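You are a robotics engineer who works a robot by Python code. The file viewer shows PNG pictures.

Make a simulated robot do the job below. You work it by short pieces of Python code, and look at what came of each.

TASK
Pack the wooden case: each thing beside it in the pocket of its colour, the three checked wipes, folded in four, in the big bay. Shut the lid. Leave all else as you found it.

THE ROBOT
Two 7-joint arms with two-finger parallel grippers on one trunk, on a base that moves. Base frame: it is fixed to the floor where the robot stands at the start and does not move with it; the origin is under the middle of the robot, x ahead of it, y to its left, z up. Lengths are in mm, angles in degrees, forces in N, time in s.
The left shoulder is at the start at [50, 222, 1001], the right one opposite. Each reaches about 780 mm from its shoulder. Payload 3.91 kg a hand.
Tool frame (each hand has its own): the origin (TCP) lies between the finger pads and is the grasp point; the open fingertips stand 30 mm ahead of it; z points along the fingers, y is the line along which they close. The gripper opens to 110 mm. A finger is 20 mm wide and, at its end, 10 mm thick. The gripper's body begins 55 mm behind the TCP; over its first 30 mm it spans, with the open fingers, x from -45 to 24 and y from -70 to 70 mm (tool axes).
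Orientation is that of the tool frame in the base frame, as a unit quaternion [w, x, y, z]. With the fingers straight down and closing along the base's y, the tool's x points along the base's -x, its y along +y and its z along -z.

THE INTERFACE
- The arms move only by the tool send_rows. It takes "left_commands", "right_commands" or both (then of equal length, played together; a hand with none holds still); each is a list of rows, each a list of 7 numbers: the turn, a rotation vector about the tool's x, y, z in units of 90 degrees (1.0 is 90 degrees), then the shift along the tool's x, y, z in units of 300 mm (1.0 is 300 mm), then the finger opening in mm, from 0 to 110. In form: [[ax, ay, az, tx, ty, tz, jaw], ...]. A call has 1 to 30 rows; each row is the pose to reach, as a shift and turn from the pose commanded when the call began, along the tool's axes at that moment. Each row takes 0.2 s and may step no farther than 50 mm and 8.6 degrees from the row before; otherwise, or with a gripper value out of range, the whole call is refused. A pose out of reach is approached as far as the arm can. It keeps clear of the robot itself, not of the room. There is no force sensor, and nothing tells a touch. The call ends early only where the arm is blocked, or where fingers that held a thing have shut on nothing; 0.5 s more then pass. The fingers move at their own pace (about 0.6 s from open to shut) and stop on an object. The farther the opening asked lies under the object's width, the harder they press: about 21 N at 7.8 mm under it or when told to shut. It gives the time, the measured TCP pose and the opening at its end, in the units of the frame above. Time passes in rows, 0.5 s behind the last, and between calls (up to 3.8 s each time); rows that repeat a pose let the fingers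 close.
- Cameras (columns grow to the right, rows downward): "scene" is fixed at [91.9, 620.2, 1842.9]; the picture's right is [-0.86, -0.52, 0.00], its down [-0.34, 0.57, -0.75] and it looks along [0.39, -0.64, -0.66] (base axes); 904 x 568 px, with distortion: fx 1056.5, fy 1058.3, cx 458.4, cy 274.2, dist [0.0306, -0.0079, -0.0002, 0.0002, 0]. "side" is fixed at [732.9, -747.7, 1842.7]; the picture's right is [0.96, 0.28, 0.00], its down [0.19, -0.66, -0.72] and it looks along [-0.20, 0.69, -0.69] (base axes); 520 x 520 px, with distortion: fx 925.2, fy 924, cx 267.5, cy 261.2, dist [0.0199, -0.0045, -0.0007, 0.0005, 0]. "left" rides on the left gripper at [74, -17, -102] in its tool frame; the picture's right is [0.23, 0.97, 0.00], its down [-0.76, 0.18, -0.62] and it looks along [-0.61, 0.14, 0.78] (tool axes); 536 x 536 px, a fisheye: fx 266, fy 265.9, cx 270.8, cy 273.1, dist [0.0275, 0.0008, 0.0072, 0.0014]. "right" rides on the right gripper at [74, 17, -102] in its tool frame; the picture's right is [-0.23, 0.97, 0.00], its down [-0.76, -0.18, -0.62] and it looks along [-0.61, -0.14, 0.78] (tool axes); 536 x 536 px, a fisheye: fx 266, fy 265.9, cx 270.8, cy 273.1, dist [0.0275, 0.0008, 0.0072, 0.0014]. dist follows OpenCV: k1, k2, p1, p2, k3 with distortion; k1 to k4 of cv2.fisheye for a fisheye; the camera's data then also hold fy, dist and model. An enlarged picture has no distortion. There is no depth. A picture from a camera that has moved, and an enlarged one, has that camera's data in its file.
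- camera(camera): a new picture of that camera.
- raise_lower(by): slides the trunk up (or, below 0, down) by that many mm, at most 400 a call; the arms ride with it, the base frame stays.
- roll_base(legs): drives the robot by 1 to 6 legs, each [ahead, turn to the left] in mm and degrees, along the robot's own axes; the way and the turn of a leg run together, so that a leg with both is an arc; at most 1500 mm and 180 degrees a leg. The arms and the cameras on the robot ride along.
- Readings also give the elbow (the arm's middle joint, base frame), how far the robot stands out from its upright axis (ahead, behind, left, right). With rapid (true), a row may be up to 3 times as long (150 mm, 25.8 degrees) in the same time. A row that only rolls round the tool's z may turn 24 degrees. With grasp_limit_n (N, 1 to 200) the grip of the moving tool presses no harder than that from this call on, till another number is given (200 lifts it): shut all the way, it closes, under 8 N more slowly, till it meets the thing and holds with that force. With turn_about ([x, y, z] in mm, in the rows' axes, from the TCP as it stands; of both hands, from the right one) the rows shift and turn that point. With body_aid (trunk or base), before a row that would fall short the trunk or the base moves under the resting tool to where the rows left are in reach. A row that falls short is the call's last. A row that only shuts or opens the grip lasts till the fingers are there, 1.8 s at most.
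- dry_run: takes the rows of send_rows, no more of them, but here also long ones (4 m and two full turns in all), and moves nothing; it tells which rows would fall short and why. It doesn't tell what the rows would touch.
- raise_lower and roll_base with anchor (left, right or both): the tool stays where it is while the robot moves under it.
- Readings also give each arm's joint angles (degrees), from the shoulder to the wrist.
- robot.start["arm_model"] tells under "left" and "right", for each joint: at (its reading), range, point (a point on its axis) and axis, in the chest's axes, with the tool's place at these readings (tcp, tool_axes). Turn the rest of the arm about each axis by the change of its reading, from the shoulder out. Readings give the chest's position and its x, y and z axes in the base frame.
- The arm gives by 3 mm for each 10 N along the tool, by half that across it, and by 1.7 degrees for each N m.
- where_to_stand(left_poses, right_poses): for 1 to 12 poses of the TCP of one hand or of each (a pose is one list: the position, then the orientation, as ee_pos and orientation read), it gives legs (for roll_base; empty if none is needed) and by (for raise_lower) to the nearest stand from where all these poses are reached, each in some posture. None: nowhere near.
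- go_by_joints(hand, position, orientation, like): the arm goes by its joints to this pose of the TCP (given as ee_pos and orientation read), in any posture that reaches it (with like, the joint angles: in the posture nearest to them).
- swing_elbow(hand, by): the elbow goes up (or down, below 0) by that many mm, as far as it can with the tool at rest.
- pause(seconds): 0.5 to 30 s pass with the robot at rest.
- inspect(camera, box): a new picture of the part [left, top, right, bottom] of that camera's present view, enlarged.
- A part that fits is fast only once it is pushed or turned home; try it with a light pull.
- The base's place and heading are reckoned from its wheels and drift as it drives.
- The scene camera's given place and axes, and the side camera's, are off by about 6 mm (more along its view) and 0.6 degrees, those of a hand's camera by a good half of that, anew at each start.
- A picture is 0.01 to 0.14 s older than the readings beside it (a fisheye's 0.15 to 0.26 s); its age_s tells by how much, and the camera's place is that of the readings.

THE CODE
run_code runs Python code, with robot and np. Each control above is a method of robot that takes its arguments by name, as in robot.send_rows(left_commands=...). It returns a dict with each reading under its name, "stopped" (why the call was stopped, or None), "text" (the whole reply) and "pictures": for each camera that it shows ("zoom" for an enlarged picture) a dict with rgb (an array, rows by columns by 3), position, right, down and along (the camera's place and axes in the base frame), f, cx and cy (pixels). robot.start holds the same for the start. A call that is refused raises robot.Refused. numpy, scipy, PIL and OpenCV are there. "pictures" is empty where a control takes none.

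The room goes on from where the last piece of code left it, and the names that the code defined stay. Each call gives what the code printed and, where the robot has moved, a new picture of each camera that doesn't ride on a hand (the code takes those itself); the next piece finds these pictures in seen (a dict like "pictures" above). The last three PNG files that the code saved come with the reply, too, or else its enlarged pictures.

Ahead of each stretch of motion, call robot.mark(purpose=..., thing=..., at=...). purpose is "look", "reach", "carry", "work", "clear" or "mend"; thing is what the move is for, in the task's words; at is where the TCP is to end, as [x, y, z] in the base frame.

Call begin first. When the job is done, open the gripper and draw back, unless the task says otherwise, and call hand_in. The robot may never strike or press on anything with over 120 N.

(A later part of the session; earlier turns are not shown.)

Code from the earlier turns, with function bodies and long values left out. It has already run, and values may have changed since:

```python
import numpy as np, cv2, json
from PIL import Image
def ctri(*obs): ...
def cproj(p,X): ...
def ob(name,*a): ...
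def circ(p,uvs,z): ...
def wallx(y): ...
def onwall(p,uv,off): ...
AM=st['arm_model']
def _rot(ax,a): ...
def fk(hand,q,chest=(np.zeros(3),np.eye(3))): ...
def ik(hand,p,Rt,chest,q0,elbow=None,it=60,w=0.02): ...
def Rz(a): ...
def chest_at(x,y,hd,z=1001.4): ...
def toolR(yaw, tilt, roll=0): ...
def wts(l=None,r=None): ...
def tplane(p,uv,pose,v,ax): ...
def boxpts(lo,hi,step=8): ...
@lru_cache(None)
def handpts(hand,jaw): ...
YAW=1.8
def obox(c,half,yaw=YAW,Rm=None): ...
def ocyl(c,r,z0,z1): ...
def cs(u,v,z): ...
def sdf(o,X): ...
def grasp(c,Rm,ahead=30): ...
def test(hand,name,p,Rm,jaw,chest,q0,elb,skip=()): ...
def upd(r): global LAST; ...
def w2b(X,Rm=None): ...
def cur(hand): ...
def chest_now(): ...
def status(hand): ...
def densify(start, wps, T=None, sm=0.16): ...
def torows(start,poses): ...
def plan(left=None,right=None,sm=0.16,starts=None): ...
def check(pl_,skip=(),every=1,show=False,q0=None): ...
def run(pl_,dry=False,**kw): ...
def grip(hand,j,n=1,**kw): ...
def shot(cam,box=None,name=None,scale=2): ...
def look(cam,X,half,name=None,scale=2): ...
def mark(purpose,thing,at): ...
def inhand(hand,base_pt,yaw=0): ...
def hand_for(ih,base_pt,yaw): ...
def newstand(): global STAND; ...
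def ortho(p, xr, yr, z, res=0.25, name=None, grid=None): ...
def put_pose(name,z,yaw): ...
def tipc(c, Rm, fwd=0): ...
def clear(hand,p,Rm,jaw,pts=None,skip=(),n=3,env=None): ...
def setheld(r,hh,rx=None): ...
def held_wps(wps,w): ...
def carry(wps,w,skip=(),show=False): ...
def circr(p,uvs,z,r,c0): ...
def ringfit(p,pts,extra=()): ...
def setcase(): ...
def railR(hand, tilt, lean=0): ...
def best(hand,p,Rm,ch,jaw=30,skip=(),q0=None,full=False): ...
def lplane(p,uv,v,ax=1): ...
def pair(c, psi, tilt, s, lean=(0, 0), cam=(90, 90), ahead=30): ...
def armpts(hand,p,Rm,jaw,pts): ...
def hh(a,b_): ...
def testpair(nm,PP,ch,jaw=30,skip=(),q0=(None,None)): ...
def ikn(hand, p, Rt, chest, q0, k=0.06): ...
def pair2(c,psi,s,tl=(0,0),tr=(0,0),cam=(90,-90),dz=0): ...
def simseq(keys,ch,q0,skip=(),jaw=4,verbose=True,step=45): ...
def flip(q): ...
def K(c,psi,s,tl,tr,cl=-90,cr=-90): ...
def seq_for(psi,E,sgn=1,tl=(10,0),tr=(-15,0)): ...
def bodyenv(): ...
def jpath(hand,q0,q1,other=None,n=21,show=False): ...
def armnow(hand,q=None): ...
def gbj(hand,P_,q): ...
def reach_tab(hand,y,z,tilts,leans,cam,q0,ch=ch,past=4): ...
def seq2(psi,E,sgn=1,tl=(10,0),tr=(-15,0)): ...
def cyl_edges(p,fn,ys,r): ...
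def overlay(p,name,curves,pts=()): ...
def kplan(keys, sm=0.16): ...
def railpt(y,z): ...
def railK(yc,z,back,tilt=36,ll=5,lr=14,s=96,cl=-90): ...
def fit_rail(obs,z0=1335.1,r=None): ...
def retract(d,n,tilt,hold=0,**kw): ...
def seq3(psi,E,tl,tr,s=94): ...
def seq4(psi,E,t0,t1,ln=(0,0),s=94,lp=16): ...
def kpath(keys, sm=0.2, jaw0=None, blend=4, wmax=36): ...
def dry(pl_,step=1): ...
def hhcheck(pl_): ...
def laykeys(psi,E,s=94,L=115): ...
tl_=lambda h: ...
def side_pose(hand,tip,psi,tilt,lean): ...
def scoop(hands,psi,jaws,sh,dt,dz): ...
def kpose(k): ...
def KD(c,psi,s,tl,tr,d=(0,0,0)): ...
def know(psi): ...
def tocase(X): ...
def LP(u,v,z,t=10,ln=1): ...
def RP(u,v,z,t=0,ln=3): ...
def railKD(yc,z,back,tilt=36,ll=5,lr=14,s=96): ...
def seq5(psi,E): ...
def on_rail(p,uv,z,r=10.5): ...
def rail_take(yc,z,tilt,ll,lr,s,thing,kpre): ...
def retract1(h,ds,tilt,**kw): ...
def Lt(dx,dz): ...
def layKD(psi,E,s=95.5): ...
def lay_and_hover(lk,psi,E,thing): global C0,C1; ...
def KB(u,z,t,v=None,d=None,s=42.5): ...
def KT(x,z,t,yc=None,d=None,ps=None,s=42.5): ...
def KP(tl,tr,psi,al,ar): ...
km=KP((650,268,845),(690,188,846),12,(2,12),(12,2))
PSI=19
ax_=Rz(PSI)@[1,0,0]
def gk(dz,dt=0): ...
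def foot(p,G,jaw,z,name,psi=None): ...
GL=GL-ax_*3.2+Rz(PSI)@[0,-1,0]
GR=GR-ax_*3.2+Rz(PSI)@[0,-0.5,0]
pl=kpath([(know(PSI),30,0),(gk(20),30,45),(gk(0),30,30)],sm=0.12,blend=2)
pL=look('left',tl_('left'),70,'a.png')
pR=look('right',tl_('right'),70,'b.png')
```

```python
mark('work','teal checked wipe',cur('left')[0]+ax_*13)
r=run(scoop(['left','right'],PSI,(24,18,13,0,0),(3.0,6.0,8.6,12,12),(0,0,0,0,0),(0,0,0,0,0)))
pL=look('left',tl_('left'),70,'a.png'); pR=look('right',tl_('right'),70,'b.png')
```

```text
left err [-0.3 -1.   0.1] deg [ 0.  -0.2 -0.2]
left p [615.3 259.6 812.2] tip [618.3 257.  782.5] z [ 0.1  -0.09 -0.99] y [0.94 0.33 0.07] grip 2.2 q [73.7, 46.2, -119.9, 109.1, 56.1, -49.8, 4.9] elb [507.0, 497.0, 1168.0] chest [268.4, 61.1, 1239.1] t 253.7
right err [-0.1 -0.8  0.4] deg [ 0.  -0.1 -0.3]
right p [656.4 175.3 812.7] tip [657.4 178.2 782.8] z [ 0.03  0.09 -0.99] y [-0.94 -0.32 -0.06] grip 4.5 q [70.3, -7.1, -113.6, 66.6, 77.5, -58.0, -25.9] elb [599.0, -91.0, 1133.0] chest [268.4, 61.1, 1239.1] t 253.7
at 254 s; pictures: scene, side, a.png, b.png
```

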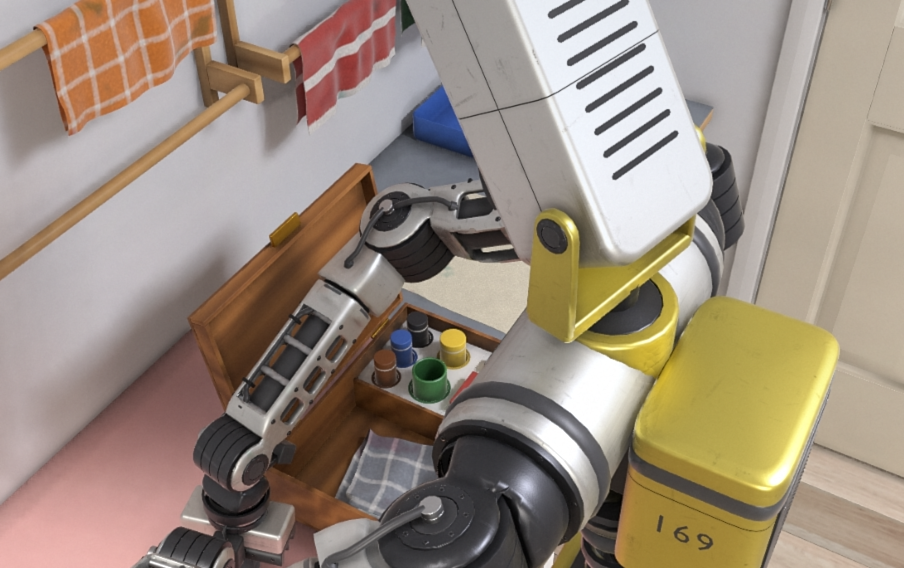

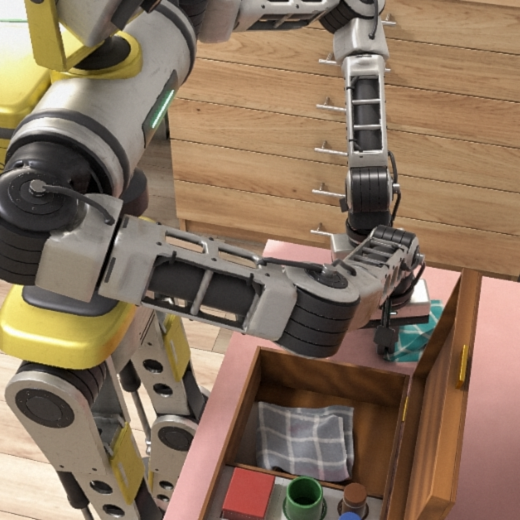

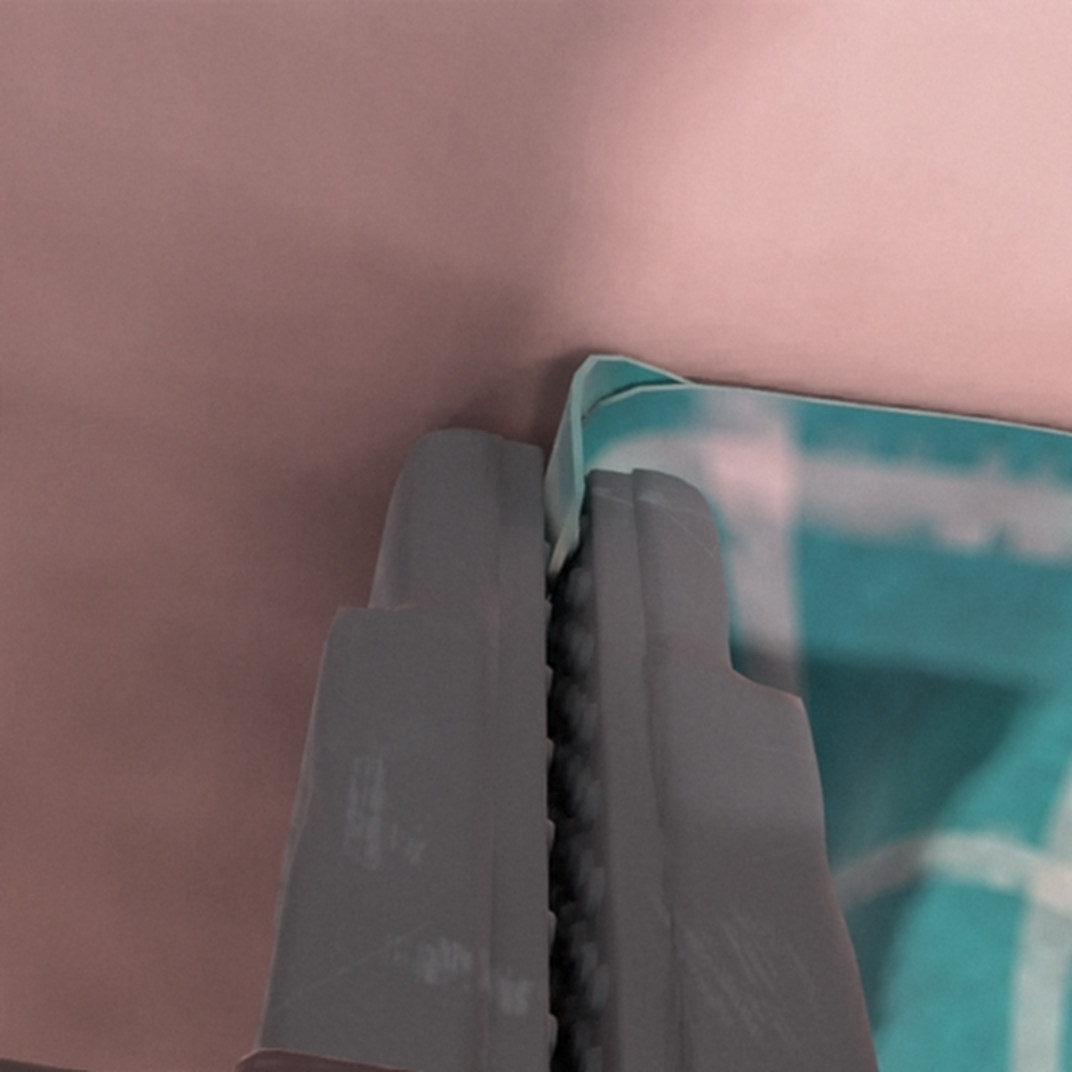

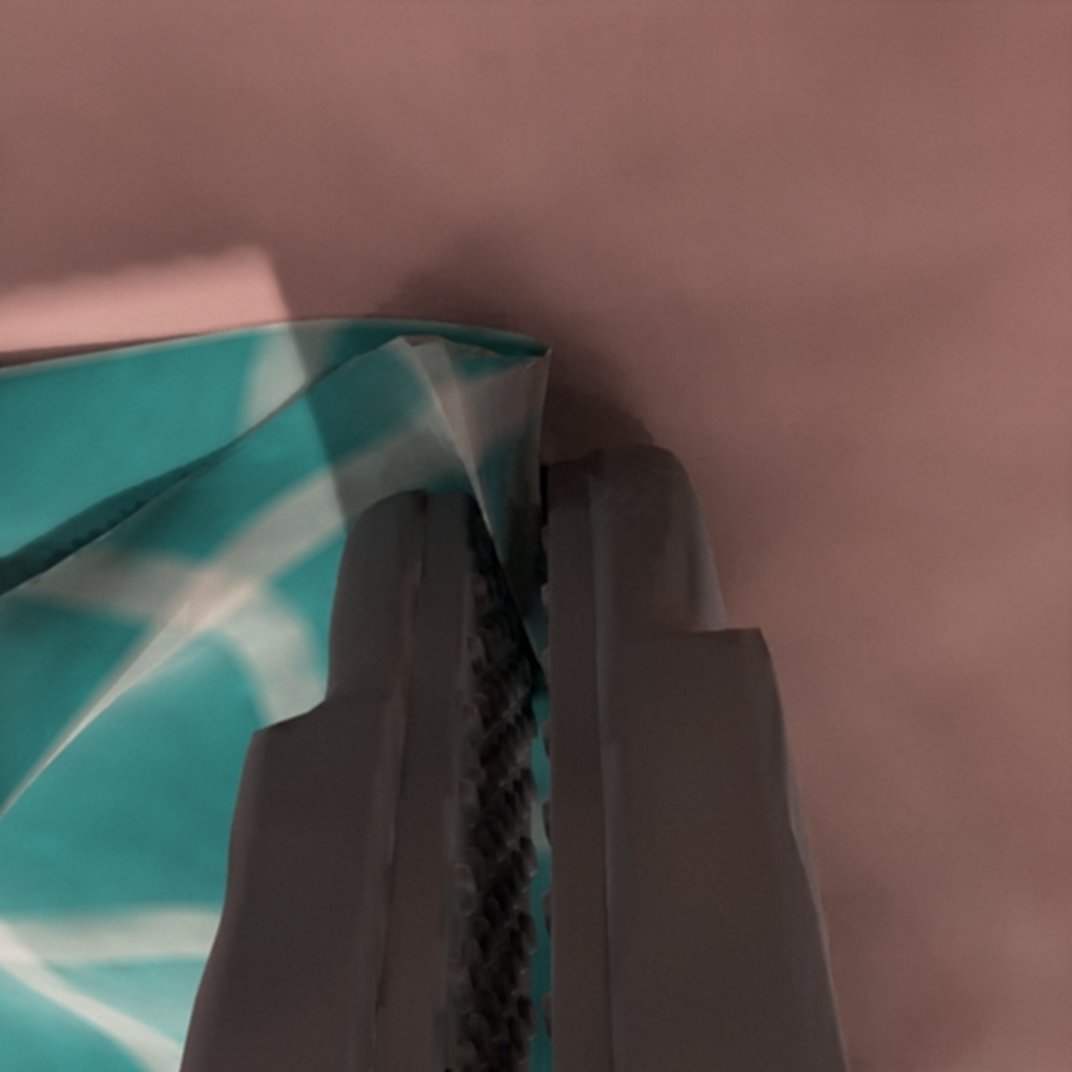

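```python
k0=know(PSI); print(k0.round(1))
D0_=k0[11:14].copy(); S_=k0[4]
def KQ(c,psi,t,ll=7.5,lr=6.5): return KD(c,psi,S_,(t,ll),(t,lr),Rz(psi-PSI)@D0_)
PB=YAW-3
keys=[(k0,0,0),(KQ((636,217,800),PSI,4,6.5,4.5),0,60),(KQ((634,214,890),PSI-3,6),0,130),(KQ((620,195,975),PSI-8,8),0,170),(KQ(cs(15,215,1000),PB+6,10),0,170),(KQ(cs(30,100,1000),PB+1,12),0,170),(KQ(cs(42,64,980),PB,13),0,130),(KQ(cs(50,64,925),PB,14),0,90)]
pl=kpath(keys); SK=('table',); hhcheck(pl); dry(pl)
keys2=[(keys[-1][0],0,0),(KQ(cs(52,64,897),PB,15),0,60),(KQ(cs(40,64,877),PB,15),0,60),(KQ(cs(10,64,850),PB,15),0,70),(KQ(cs(-20,64,820),PB,13),0,70),(KQ(cs(-30,64,808),PB,12),0,40)]
pl2=kpath(keys2,blend=1); hhcheck(pl2)
```

```text
[637.9 217.6 782.7  19.   43.6   3.9   6.7   3.6   4.5  90.  -90.   -5.3  -1.8  -0.2]
start off by [np.float64(0.0), np.float64(0.0)] rows 21
hand-hand (np.float64(16.0), 0) margins {'left': (np.float64(10.0), 'j4', 8), 'right': (np.float64(14.0), 'j4', 14)} clear {'left': (51.9, 'body', 'lidL', 20), 'right': (25.7, 'cam', 'lidL', 0)} end q {'left': array([  89.,   10., -109.,  107.,   67.,  -67.,   10.]), 'right': array([  89.,   47., -111.,  126.,   61.,  -66.,   -1.])}
every row is in reach
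start off by [np.float64(271.6), np.float64(279.7)] rows 16
hand-hand (np.float64(21.0), 0) margins {'left': (np.float64(30.0), 'j2', 10), 'right': (np.float64(-146.0), 'j3', 10)} clear {'left': (19.5, 'body', 'cF', 15), 'right': (-46.7, 'fore', 'lidP', 5)} end q {'left': array([  70.,    7., -117.,  107.,   46.,  -67.,   22.]), 'right': array([  74.,   13., -127.,   67.,  107.,  -59.,  -40.])}
at 254 s; pictures: scene, side
```

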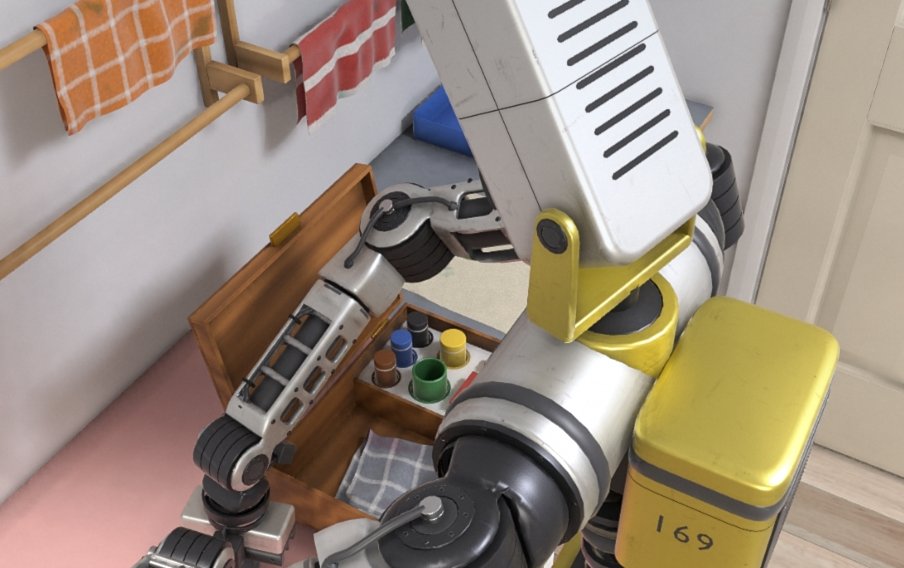

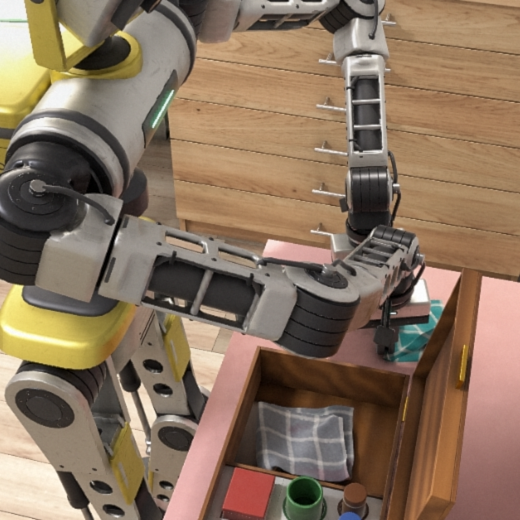

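```python
hhcheck(kpath(keys+keys2[1:]))
mark('carry','teal checked wipe',kpose(keys2[-1][0])[0][0]); r=run(pl); print(r['stopped'])
pL=look('left',cs(55,70,860),130,'a.png'); pR=look('right',cs(55,60,860),130,'b.png')
```

```text
start off by [np.float64(0.0), np.float64(0.0)] rows 33
hand-hand (np.float64(16.0), 0) margins {'left': (np.float64(10.0), 'j4', 8), 'right': (np.float64(14.0), 'j4', 14)} clear {'left': (19.5, 'body', 'cF', 32), 'right': (20.5, 'body', 'cF', 32)} end q {'left': array([  72.,    5., -119.,  107.,   47.,  -65.,   23.]), 'right': array([  69.,   45., -119.,  125.,   35.,  -62.,   12.])}
left err [ 1.1  0.8 -1.5] deg [0.1 0.5 0.3]
left p [639.3  29.7 952.2] tip [646.1  25.7 923.3] z [ 0.23 -0.13 -0.96] y [ 0.97 -0.01  0.23] grip 2.2 q [88.8, 10.0, -109.0, 107.0, 67.7, -66.5, 9.9] elb [603.0, 332.0, 1226.0] chest [268.9, 61.4, 1238.9] t 258.3
right err [ 0.3  0.7 -1.5] deg [-0.1 -0.1  0.1]
right p [647.7 -65.1 952.6] tip [655.  -61.9 923.7] z [ 0.24  0.11 -0.96] y [-0.97  0.02 -0.24] grip 2.0 q [91.6, 45.8, -114.7, 125.7, 61.7, -63.4, 0.2] elb [558.0, -349.0, 1237.0] chest [268.9, 61.4, 1238.9] t 258.3
None
at 259 s; pictures: scene, side, a.png, b.png
```

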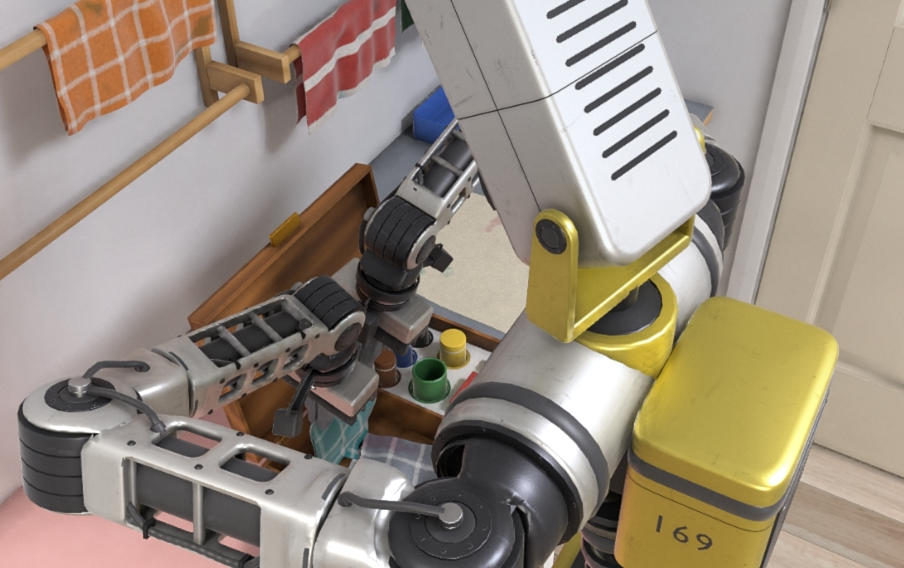

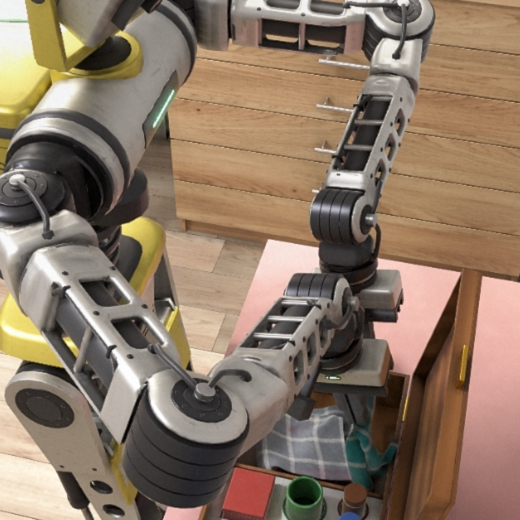

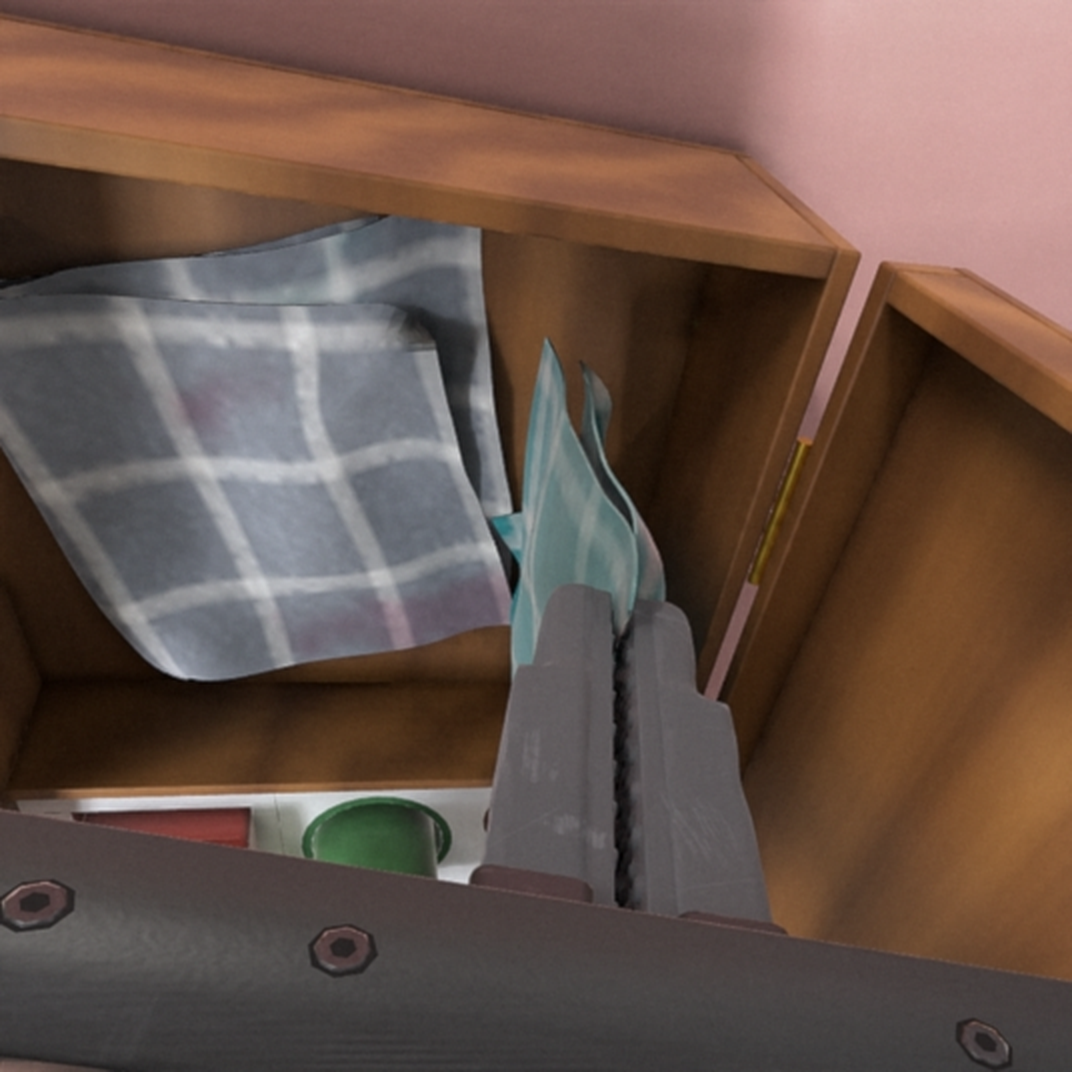

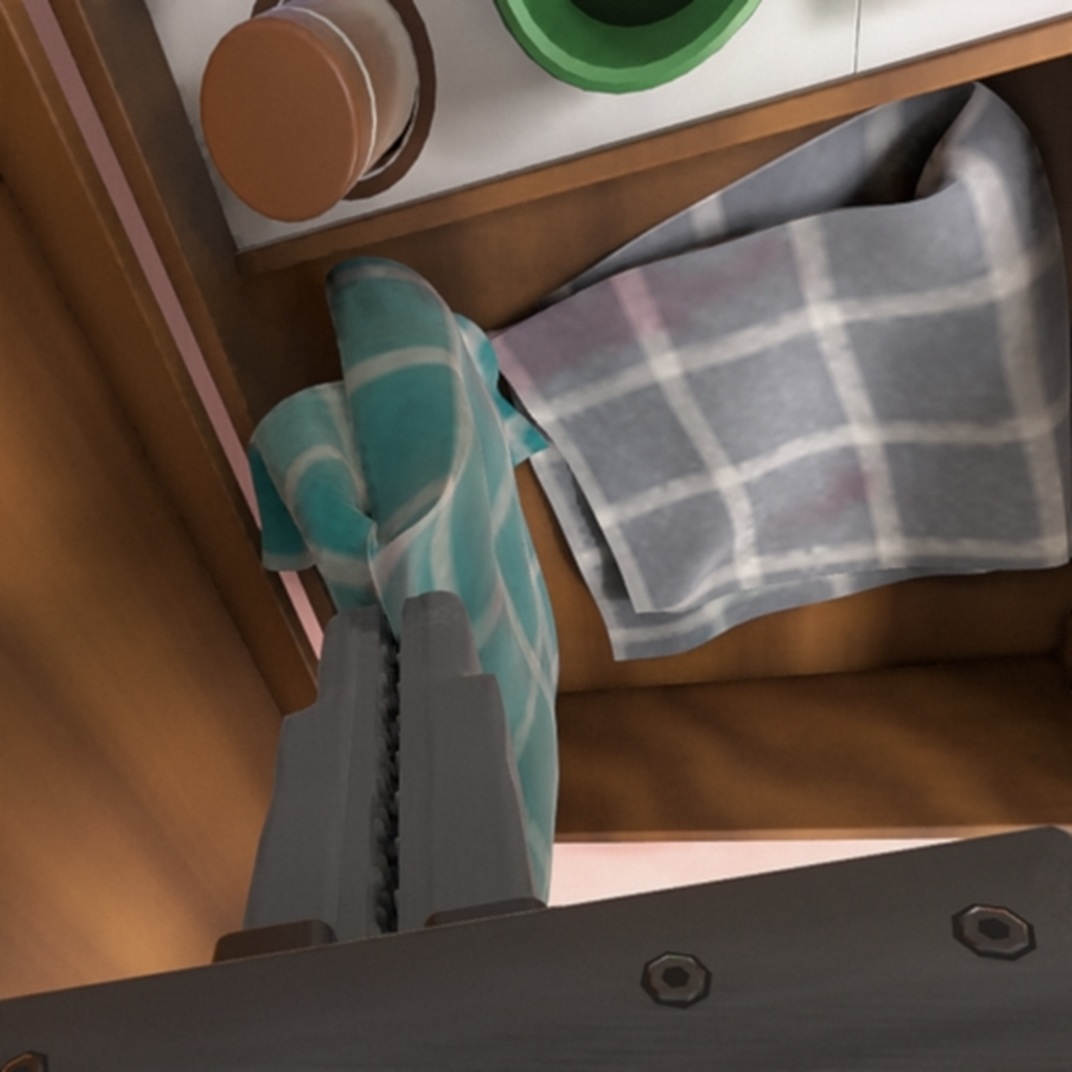

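```python
print(ctri((pL,(492,518)),(pR,(548,447))), tocase(ctri((pL,(492,518)),(pR,(548,447)))[0]))
z1=look('left',cs(55,90,850),60,'a.png'); z2=look('side',cs(55,60,850),45,'b.png'); z3=look('scene',cs(55,90,860),55,'c.png',scale=1)
```

```text
(array([647.2, -30.1, 790.4]), [0.6, 0.6]) [ 46.9  52.9 790.4]
at 259 s; pictures: a.png, b.png, c.png
```

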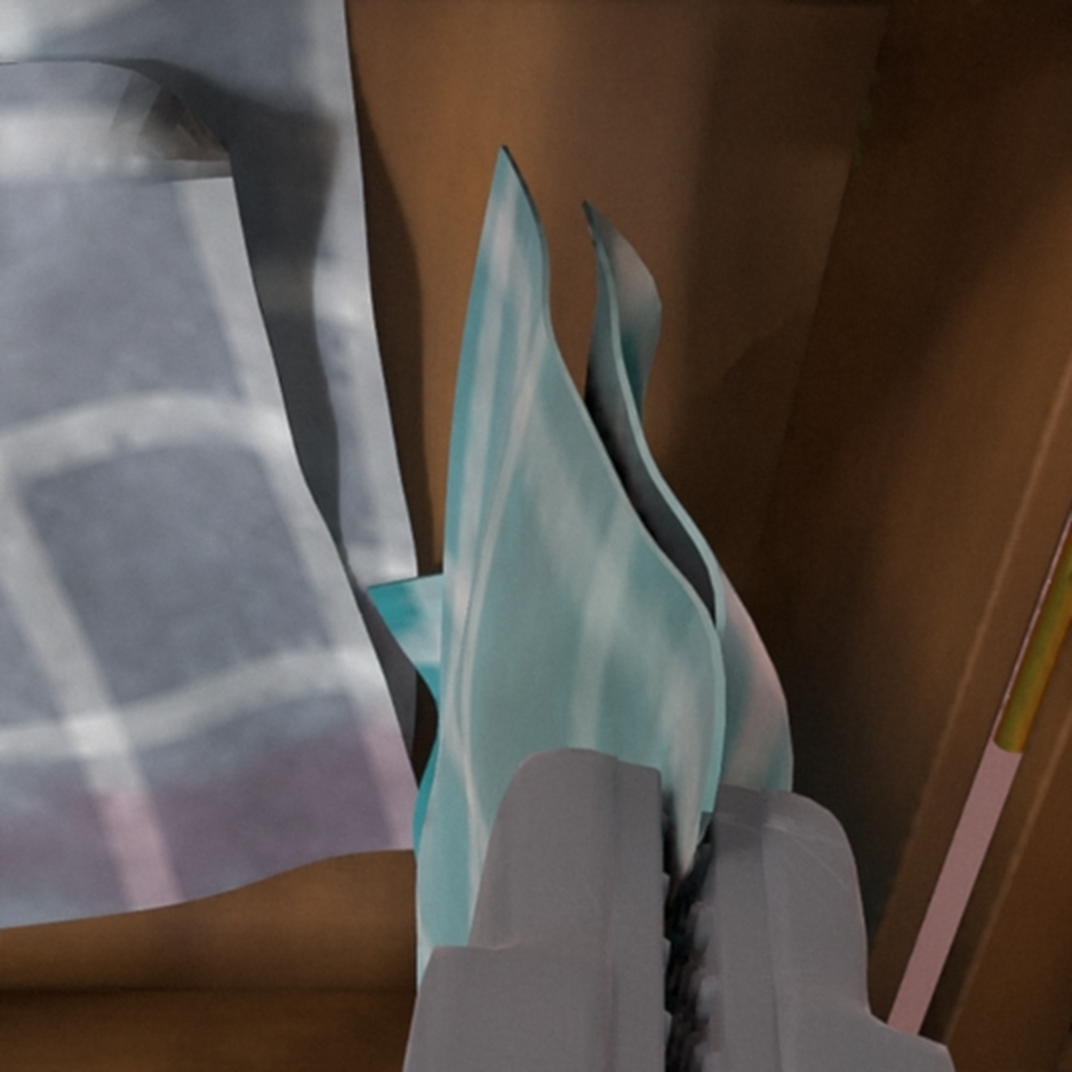

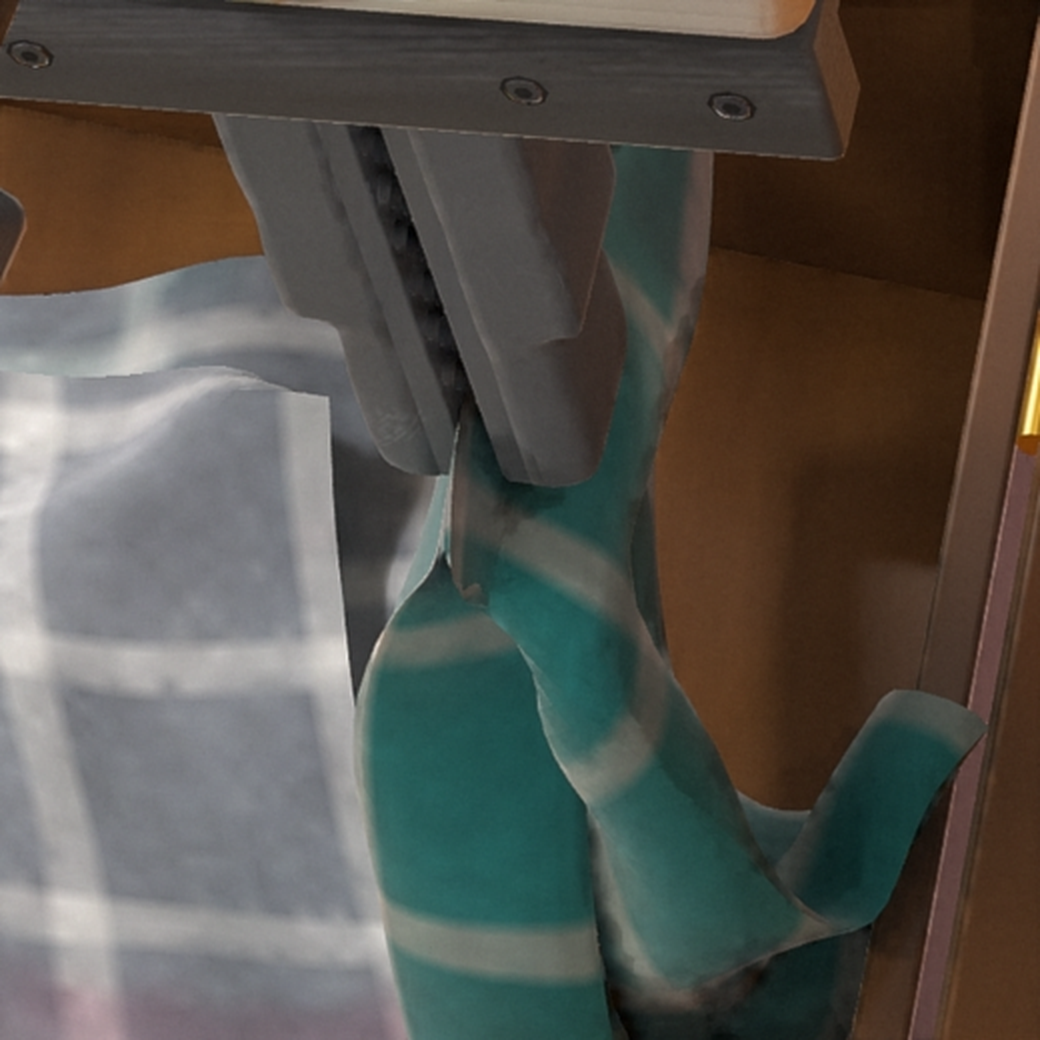

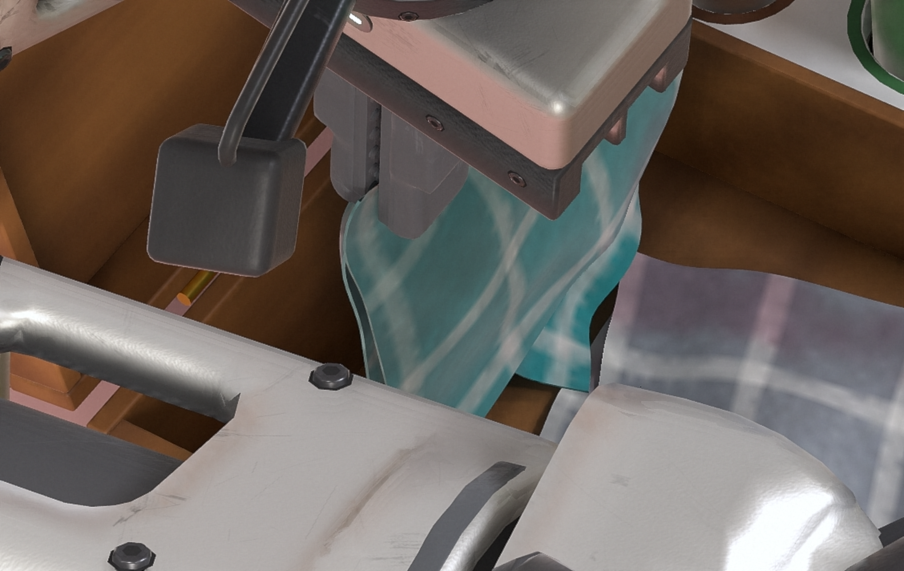

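```python
z1=look('right',cs(68,30,850),60,'a.png'); z2=look('side',cs(65,40,830),50,'b.png'); z3=look('left',cs(62,118,835),32,'c.png')
```

```text
at 259 s; pictures: a.png, b.png, c.png
```

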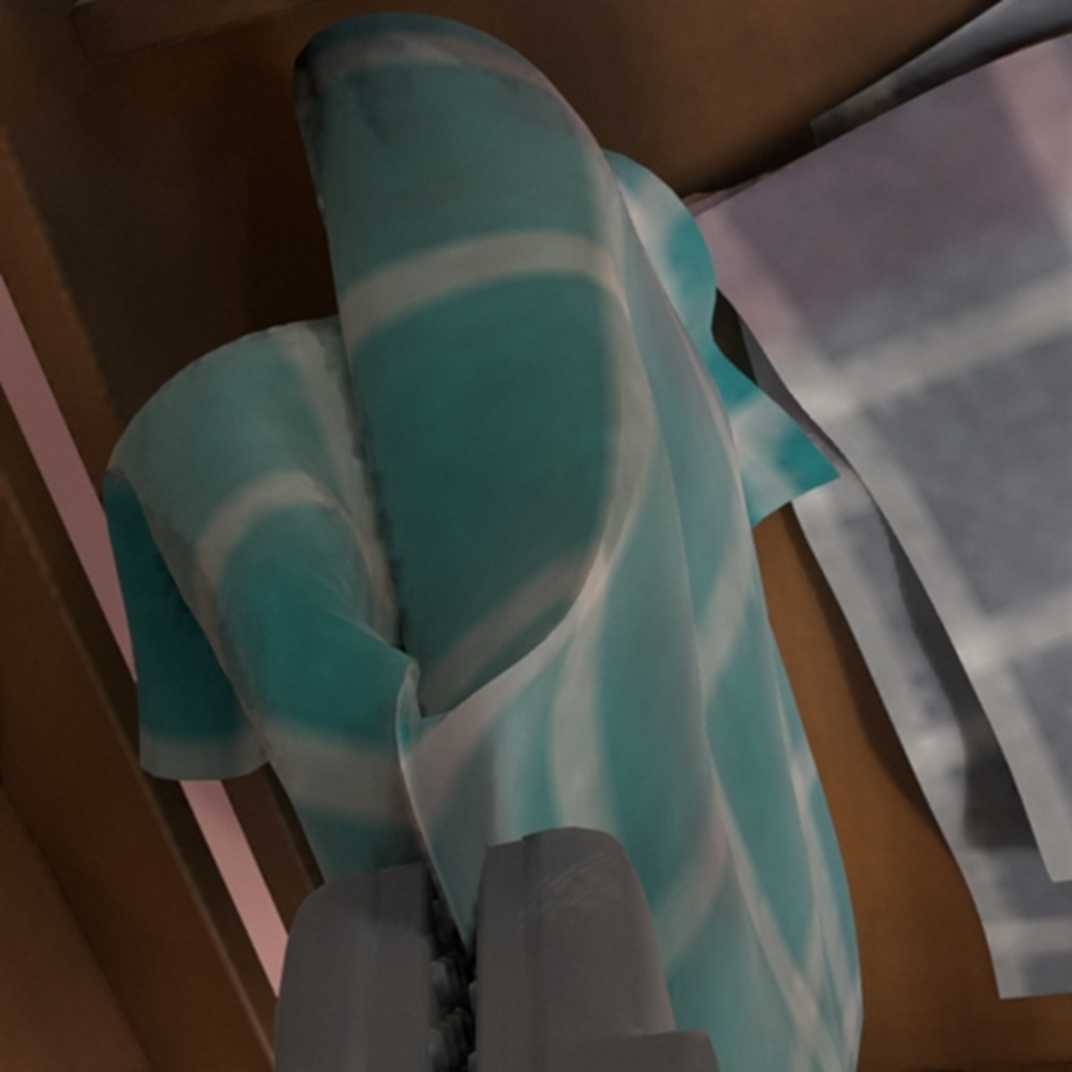

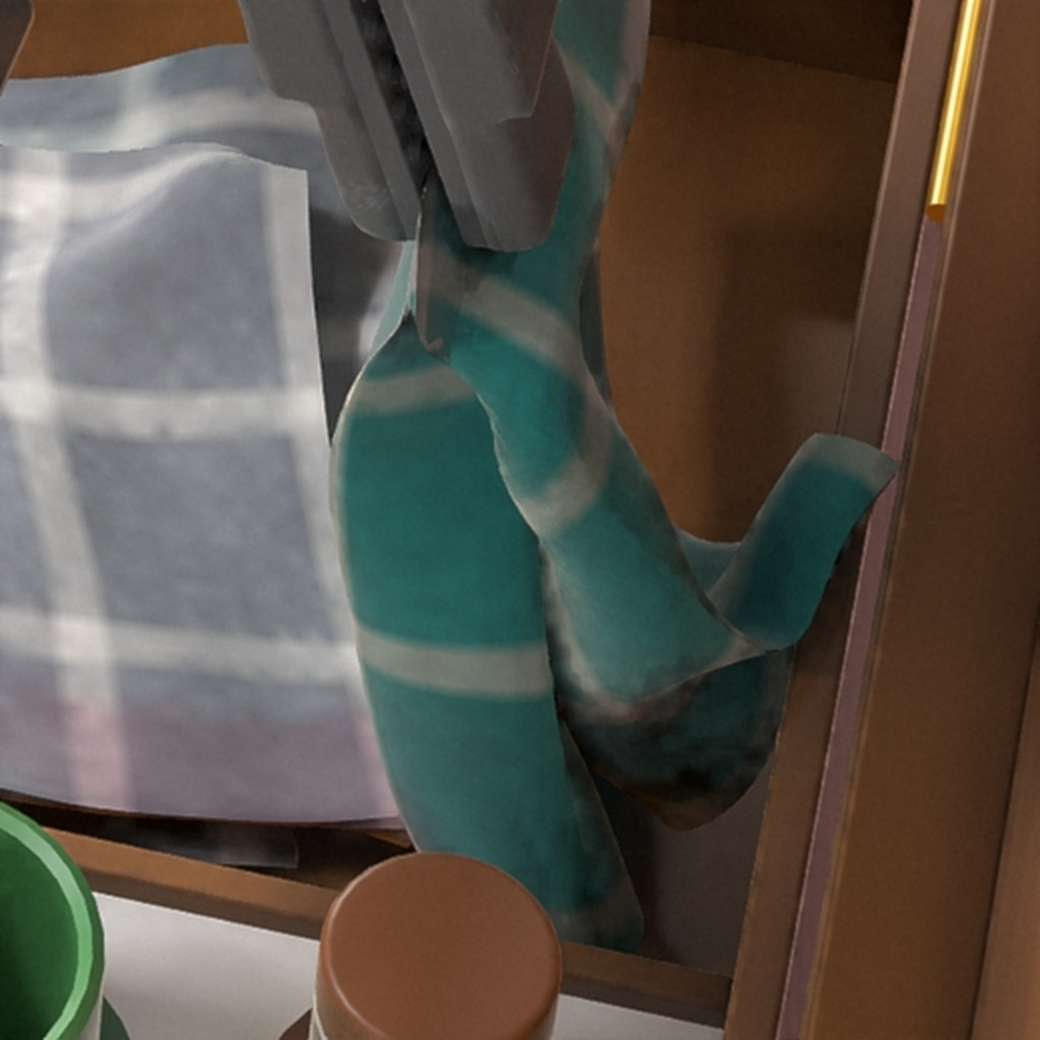

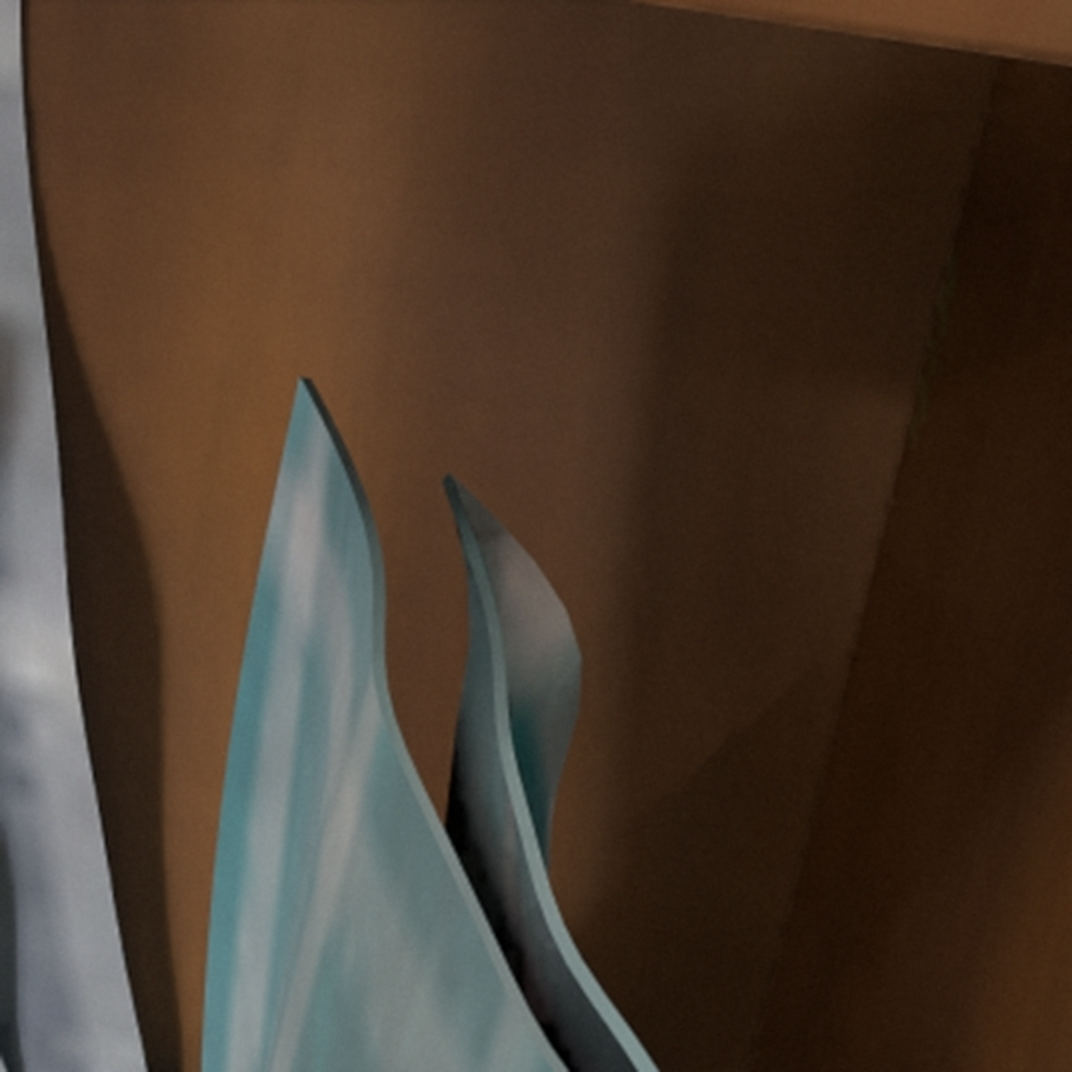

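```python
k0=know(PB)
def KQ2(c,psi,t,ll=7.5,lr=6.5): return KQ(c,psi,t,ll,lr)
keys=[(k0,0,0),(KQ(cs(44,66,965),PB,13),0,70),(KQ(cs(36,72,1060),PB,14),0,150),(KQ((645,90,1110),2,15),0,170),(KQ((660,215,1130),4,14),0,170)]
pl=kpath(keys); hhcheck(pl); dry(pl)
ch=chest_now()
def test(h,tip,psi,t,ln,q0,jaw=30):
    p,Rm=side_pose(h,tip,psi,t,ln); q=np.array(q0,float)
    for _ in range(4): q,e,pts=ikn(h,p,Rm,ch,q)
    Rg_=AM[h]['Rg']; g=np.minimum(q-Rg_[:,0],Rg_[:,1]-q)
    print(h,tip,psi,t,ln,'e%.1f m%.0f j%d'%(e,g.min(),g.argmin()+1),q.round(0),pts[3].round(0),clear(h,p,Rm,jaw,pts,(),n=2)); return q
for tip,t,ln in (((660,270,1150),10,0),((660,270,1170),15,-10),((660,290,1170),10,-20),((690,290,1170),15,-20)):
    test('left',tip,4,t,ln,[100,45,-110,125,80,-65,0])
for tip,t,ln in (((640,140,960),15,55),((655,225,950),10,55),((655,225,950),10,75),((690,235,950),15,60)):
    test('right',tip,4,t,ln,[90,20,-110,100,70,-50,0])
```

```text
start off by [np.float64(0.0), np.float64(0.0)] rows 17
hand-hand (np.float64(20.0), 0) margins {'left': (np.float64(18.0), 'j4', 11), 'right': (np.float64(13.0), 'j4', 4)} clear {'left': (51.5, 'body', 'lidL', 0), 'right': (59.1, 'body', 'lidT', 2)} end q {'left': array([110.,  59., -91., 126.,  98., -85., -21.]), 'right': array([112.,   3., -93.,  93.,  98., -80.,  -3.])}
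every row is in reach
left (660, 270, 1150) 4 10 0 e0.0 m26 j6 [ 123.   52. -102.  118.  105.  -89.  -24.] [ 473.  513. 1343.] [(199.2, 'body', 'brk4'), (206.3, 'body', 'brk2')]
left (660, 270, 1170) 4 15 -10 e0.0 m20 j6 [ 128.   45. -104.  119.  102.  -95.  -17.] [ 484.  489. 1371.] [(208.2, 'body', 'brk4'), (212.0, 'fing', 'brk2')]
left (660, 290, 1170) 4 10 -20 e0.0 m14 j6 [ 129.   40. -109.  114.  104. -101.  -19.] [ 496.  468. 1385.] [(198.5, 'body', 'brk4'), (205.3, 'fing', 'brk2')]
left (690, 290, 1170) 4 15 -20 e0.0 m16 j6 [ 128.   39. -109.  111.   98.  -99.  -20.] [ 502.  463. 1383.] [(177.8, 'fing', 'brk2'), (178.9, 'body', 'brk4')]
right (640, 140, 960) 4 15 55 e0.0 m30 j4 [  80.   35. -111.  114.   65.  -13.  -11.] [ 580. -307. 1189.] [(38.5, 'body', 'lidL'), (54.2, 'body', 'lidP')]
right (655, 225, 950) 4 10 55 e0.0 m41 j3 [  77.   19. -106.   99.   77.  -16.  -15.] [ 608. -226. 1169.] [(28.0, 'body', 'lidL'), (41.1, 'drum', 'lidT')]
right (655, 225, 950) 4 10 75 e0.0 m45 j2 [ 46.  22. -78.  90. 117. -25. -81.] [ 537. -246. 1047.] [(6.7, 'body', 'lidL'), (24.0, 'body', 'lidP')]
right (690, 235, 950) 4 15 60 e0.0 m41 j2 [  73.   18. -104.   90.  101.  -12.  -47.] [ 605. -220. 1151.] [(8.2, 'cam', 'lidL'), (11.7, 'drum', 'lidT')]
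at 259 s; pictures: scene, side
```

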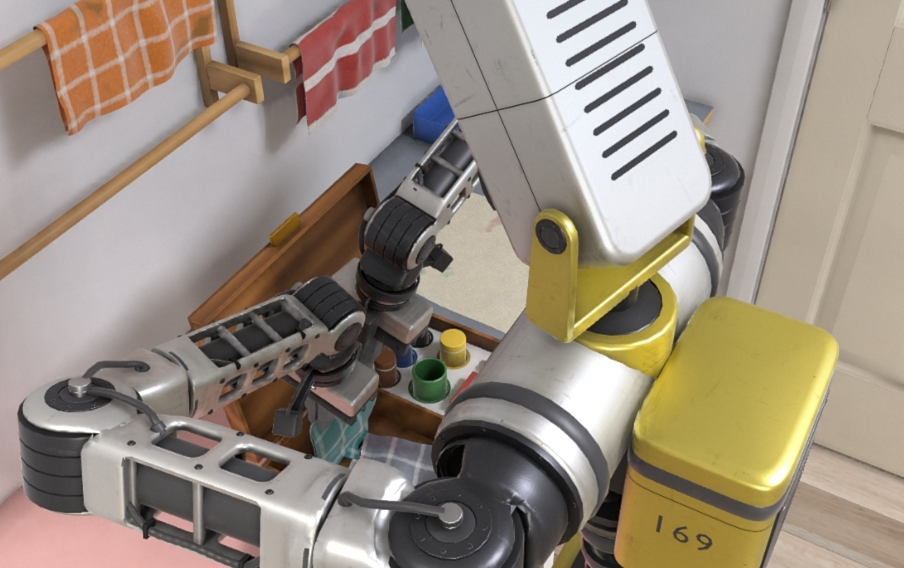

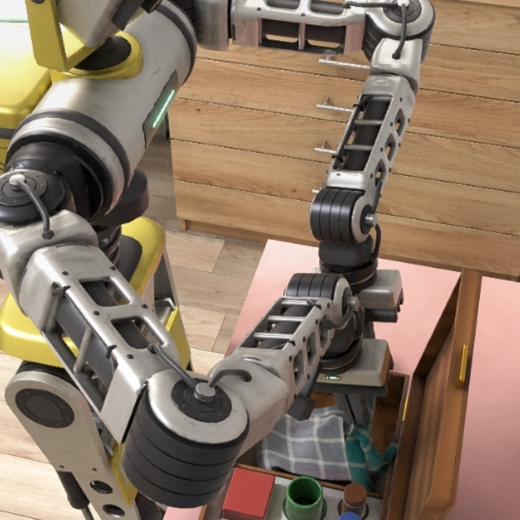

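```python
keys=[(know(PB),0,0),(KQ(cs(44,66,965),PB,13),0,70),(KQ(cs(36,72,1060),PB,14),0,150),(KQ((640,90,1115),2,14),0,170),(KQ((635,225,1150),4,8),0,170)]
pl=kpath(keys); hhcheck(pl)
mark('mend','teal checked wipe',kpose(keys[-1][0])[0][0]); r=run(pl); print(r['stopped'])
pL=look('left',(635,230,1060),130,'a.png'); pR=look('right',(635,220,1060),130,'b.png')
```

```text
start off by [np.float64(0.0), np.float64(0.0)] rows 17
hand-hand (np.float64(20.0), 0) margins {'left': (np.float64(18.0), 'j4', 11), 'right': (np.float64(13.0), 'j4', 4)} clear {'left': (51.5, 'body', 'lidL', 0), 'right': (59.1, 'body', 'lidT', 2)} end q {'left': array([113.,  60., -89., 124., 107., -91., -23.]), 'right': array([113.,   1., -90.,  89., 106., -83.,  -4.])}
left err [-0.1  0.1 -0.3] deg [-0.  -0.3 -0.3]
left p [ 621.8  271.9 1179. ] tip [ 626.3  268.2 1149.6] z [ 0.15 -0.12 -0.98] y [0.99 0.06 0.14] grip 2.2 q [112.8, 60.6, -88.7, 124.3, 106.8, -90.7, -23.5] elb [449.0, 541.0, 1304.0] chest [269.0, 61.3, 1239.7] t 262.2
right err [ 0.2 -0.1  0.7] deg [ 0.  -0.1 -0. ]
right p [ 639.9  178.1 1180.4] tip [ 643.9  181.8 1150.9] z [ 0.13  0.12 -0.98] y [-0.99 -0.07 -0.14] grip 2.0 q [113.6, 0.8, -90.5, 89.2, 105.9, -83.1, -3.6] elb [601.0, -130.0, 1359.0] chest [269.0, 61.3, 1239.7] t 262.2
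None
at 262 s; pictures: scene, side, a.png, b.png
```

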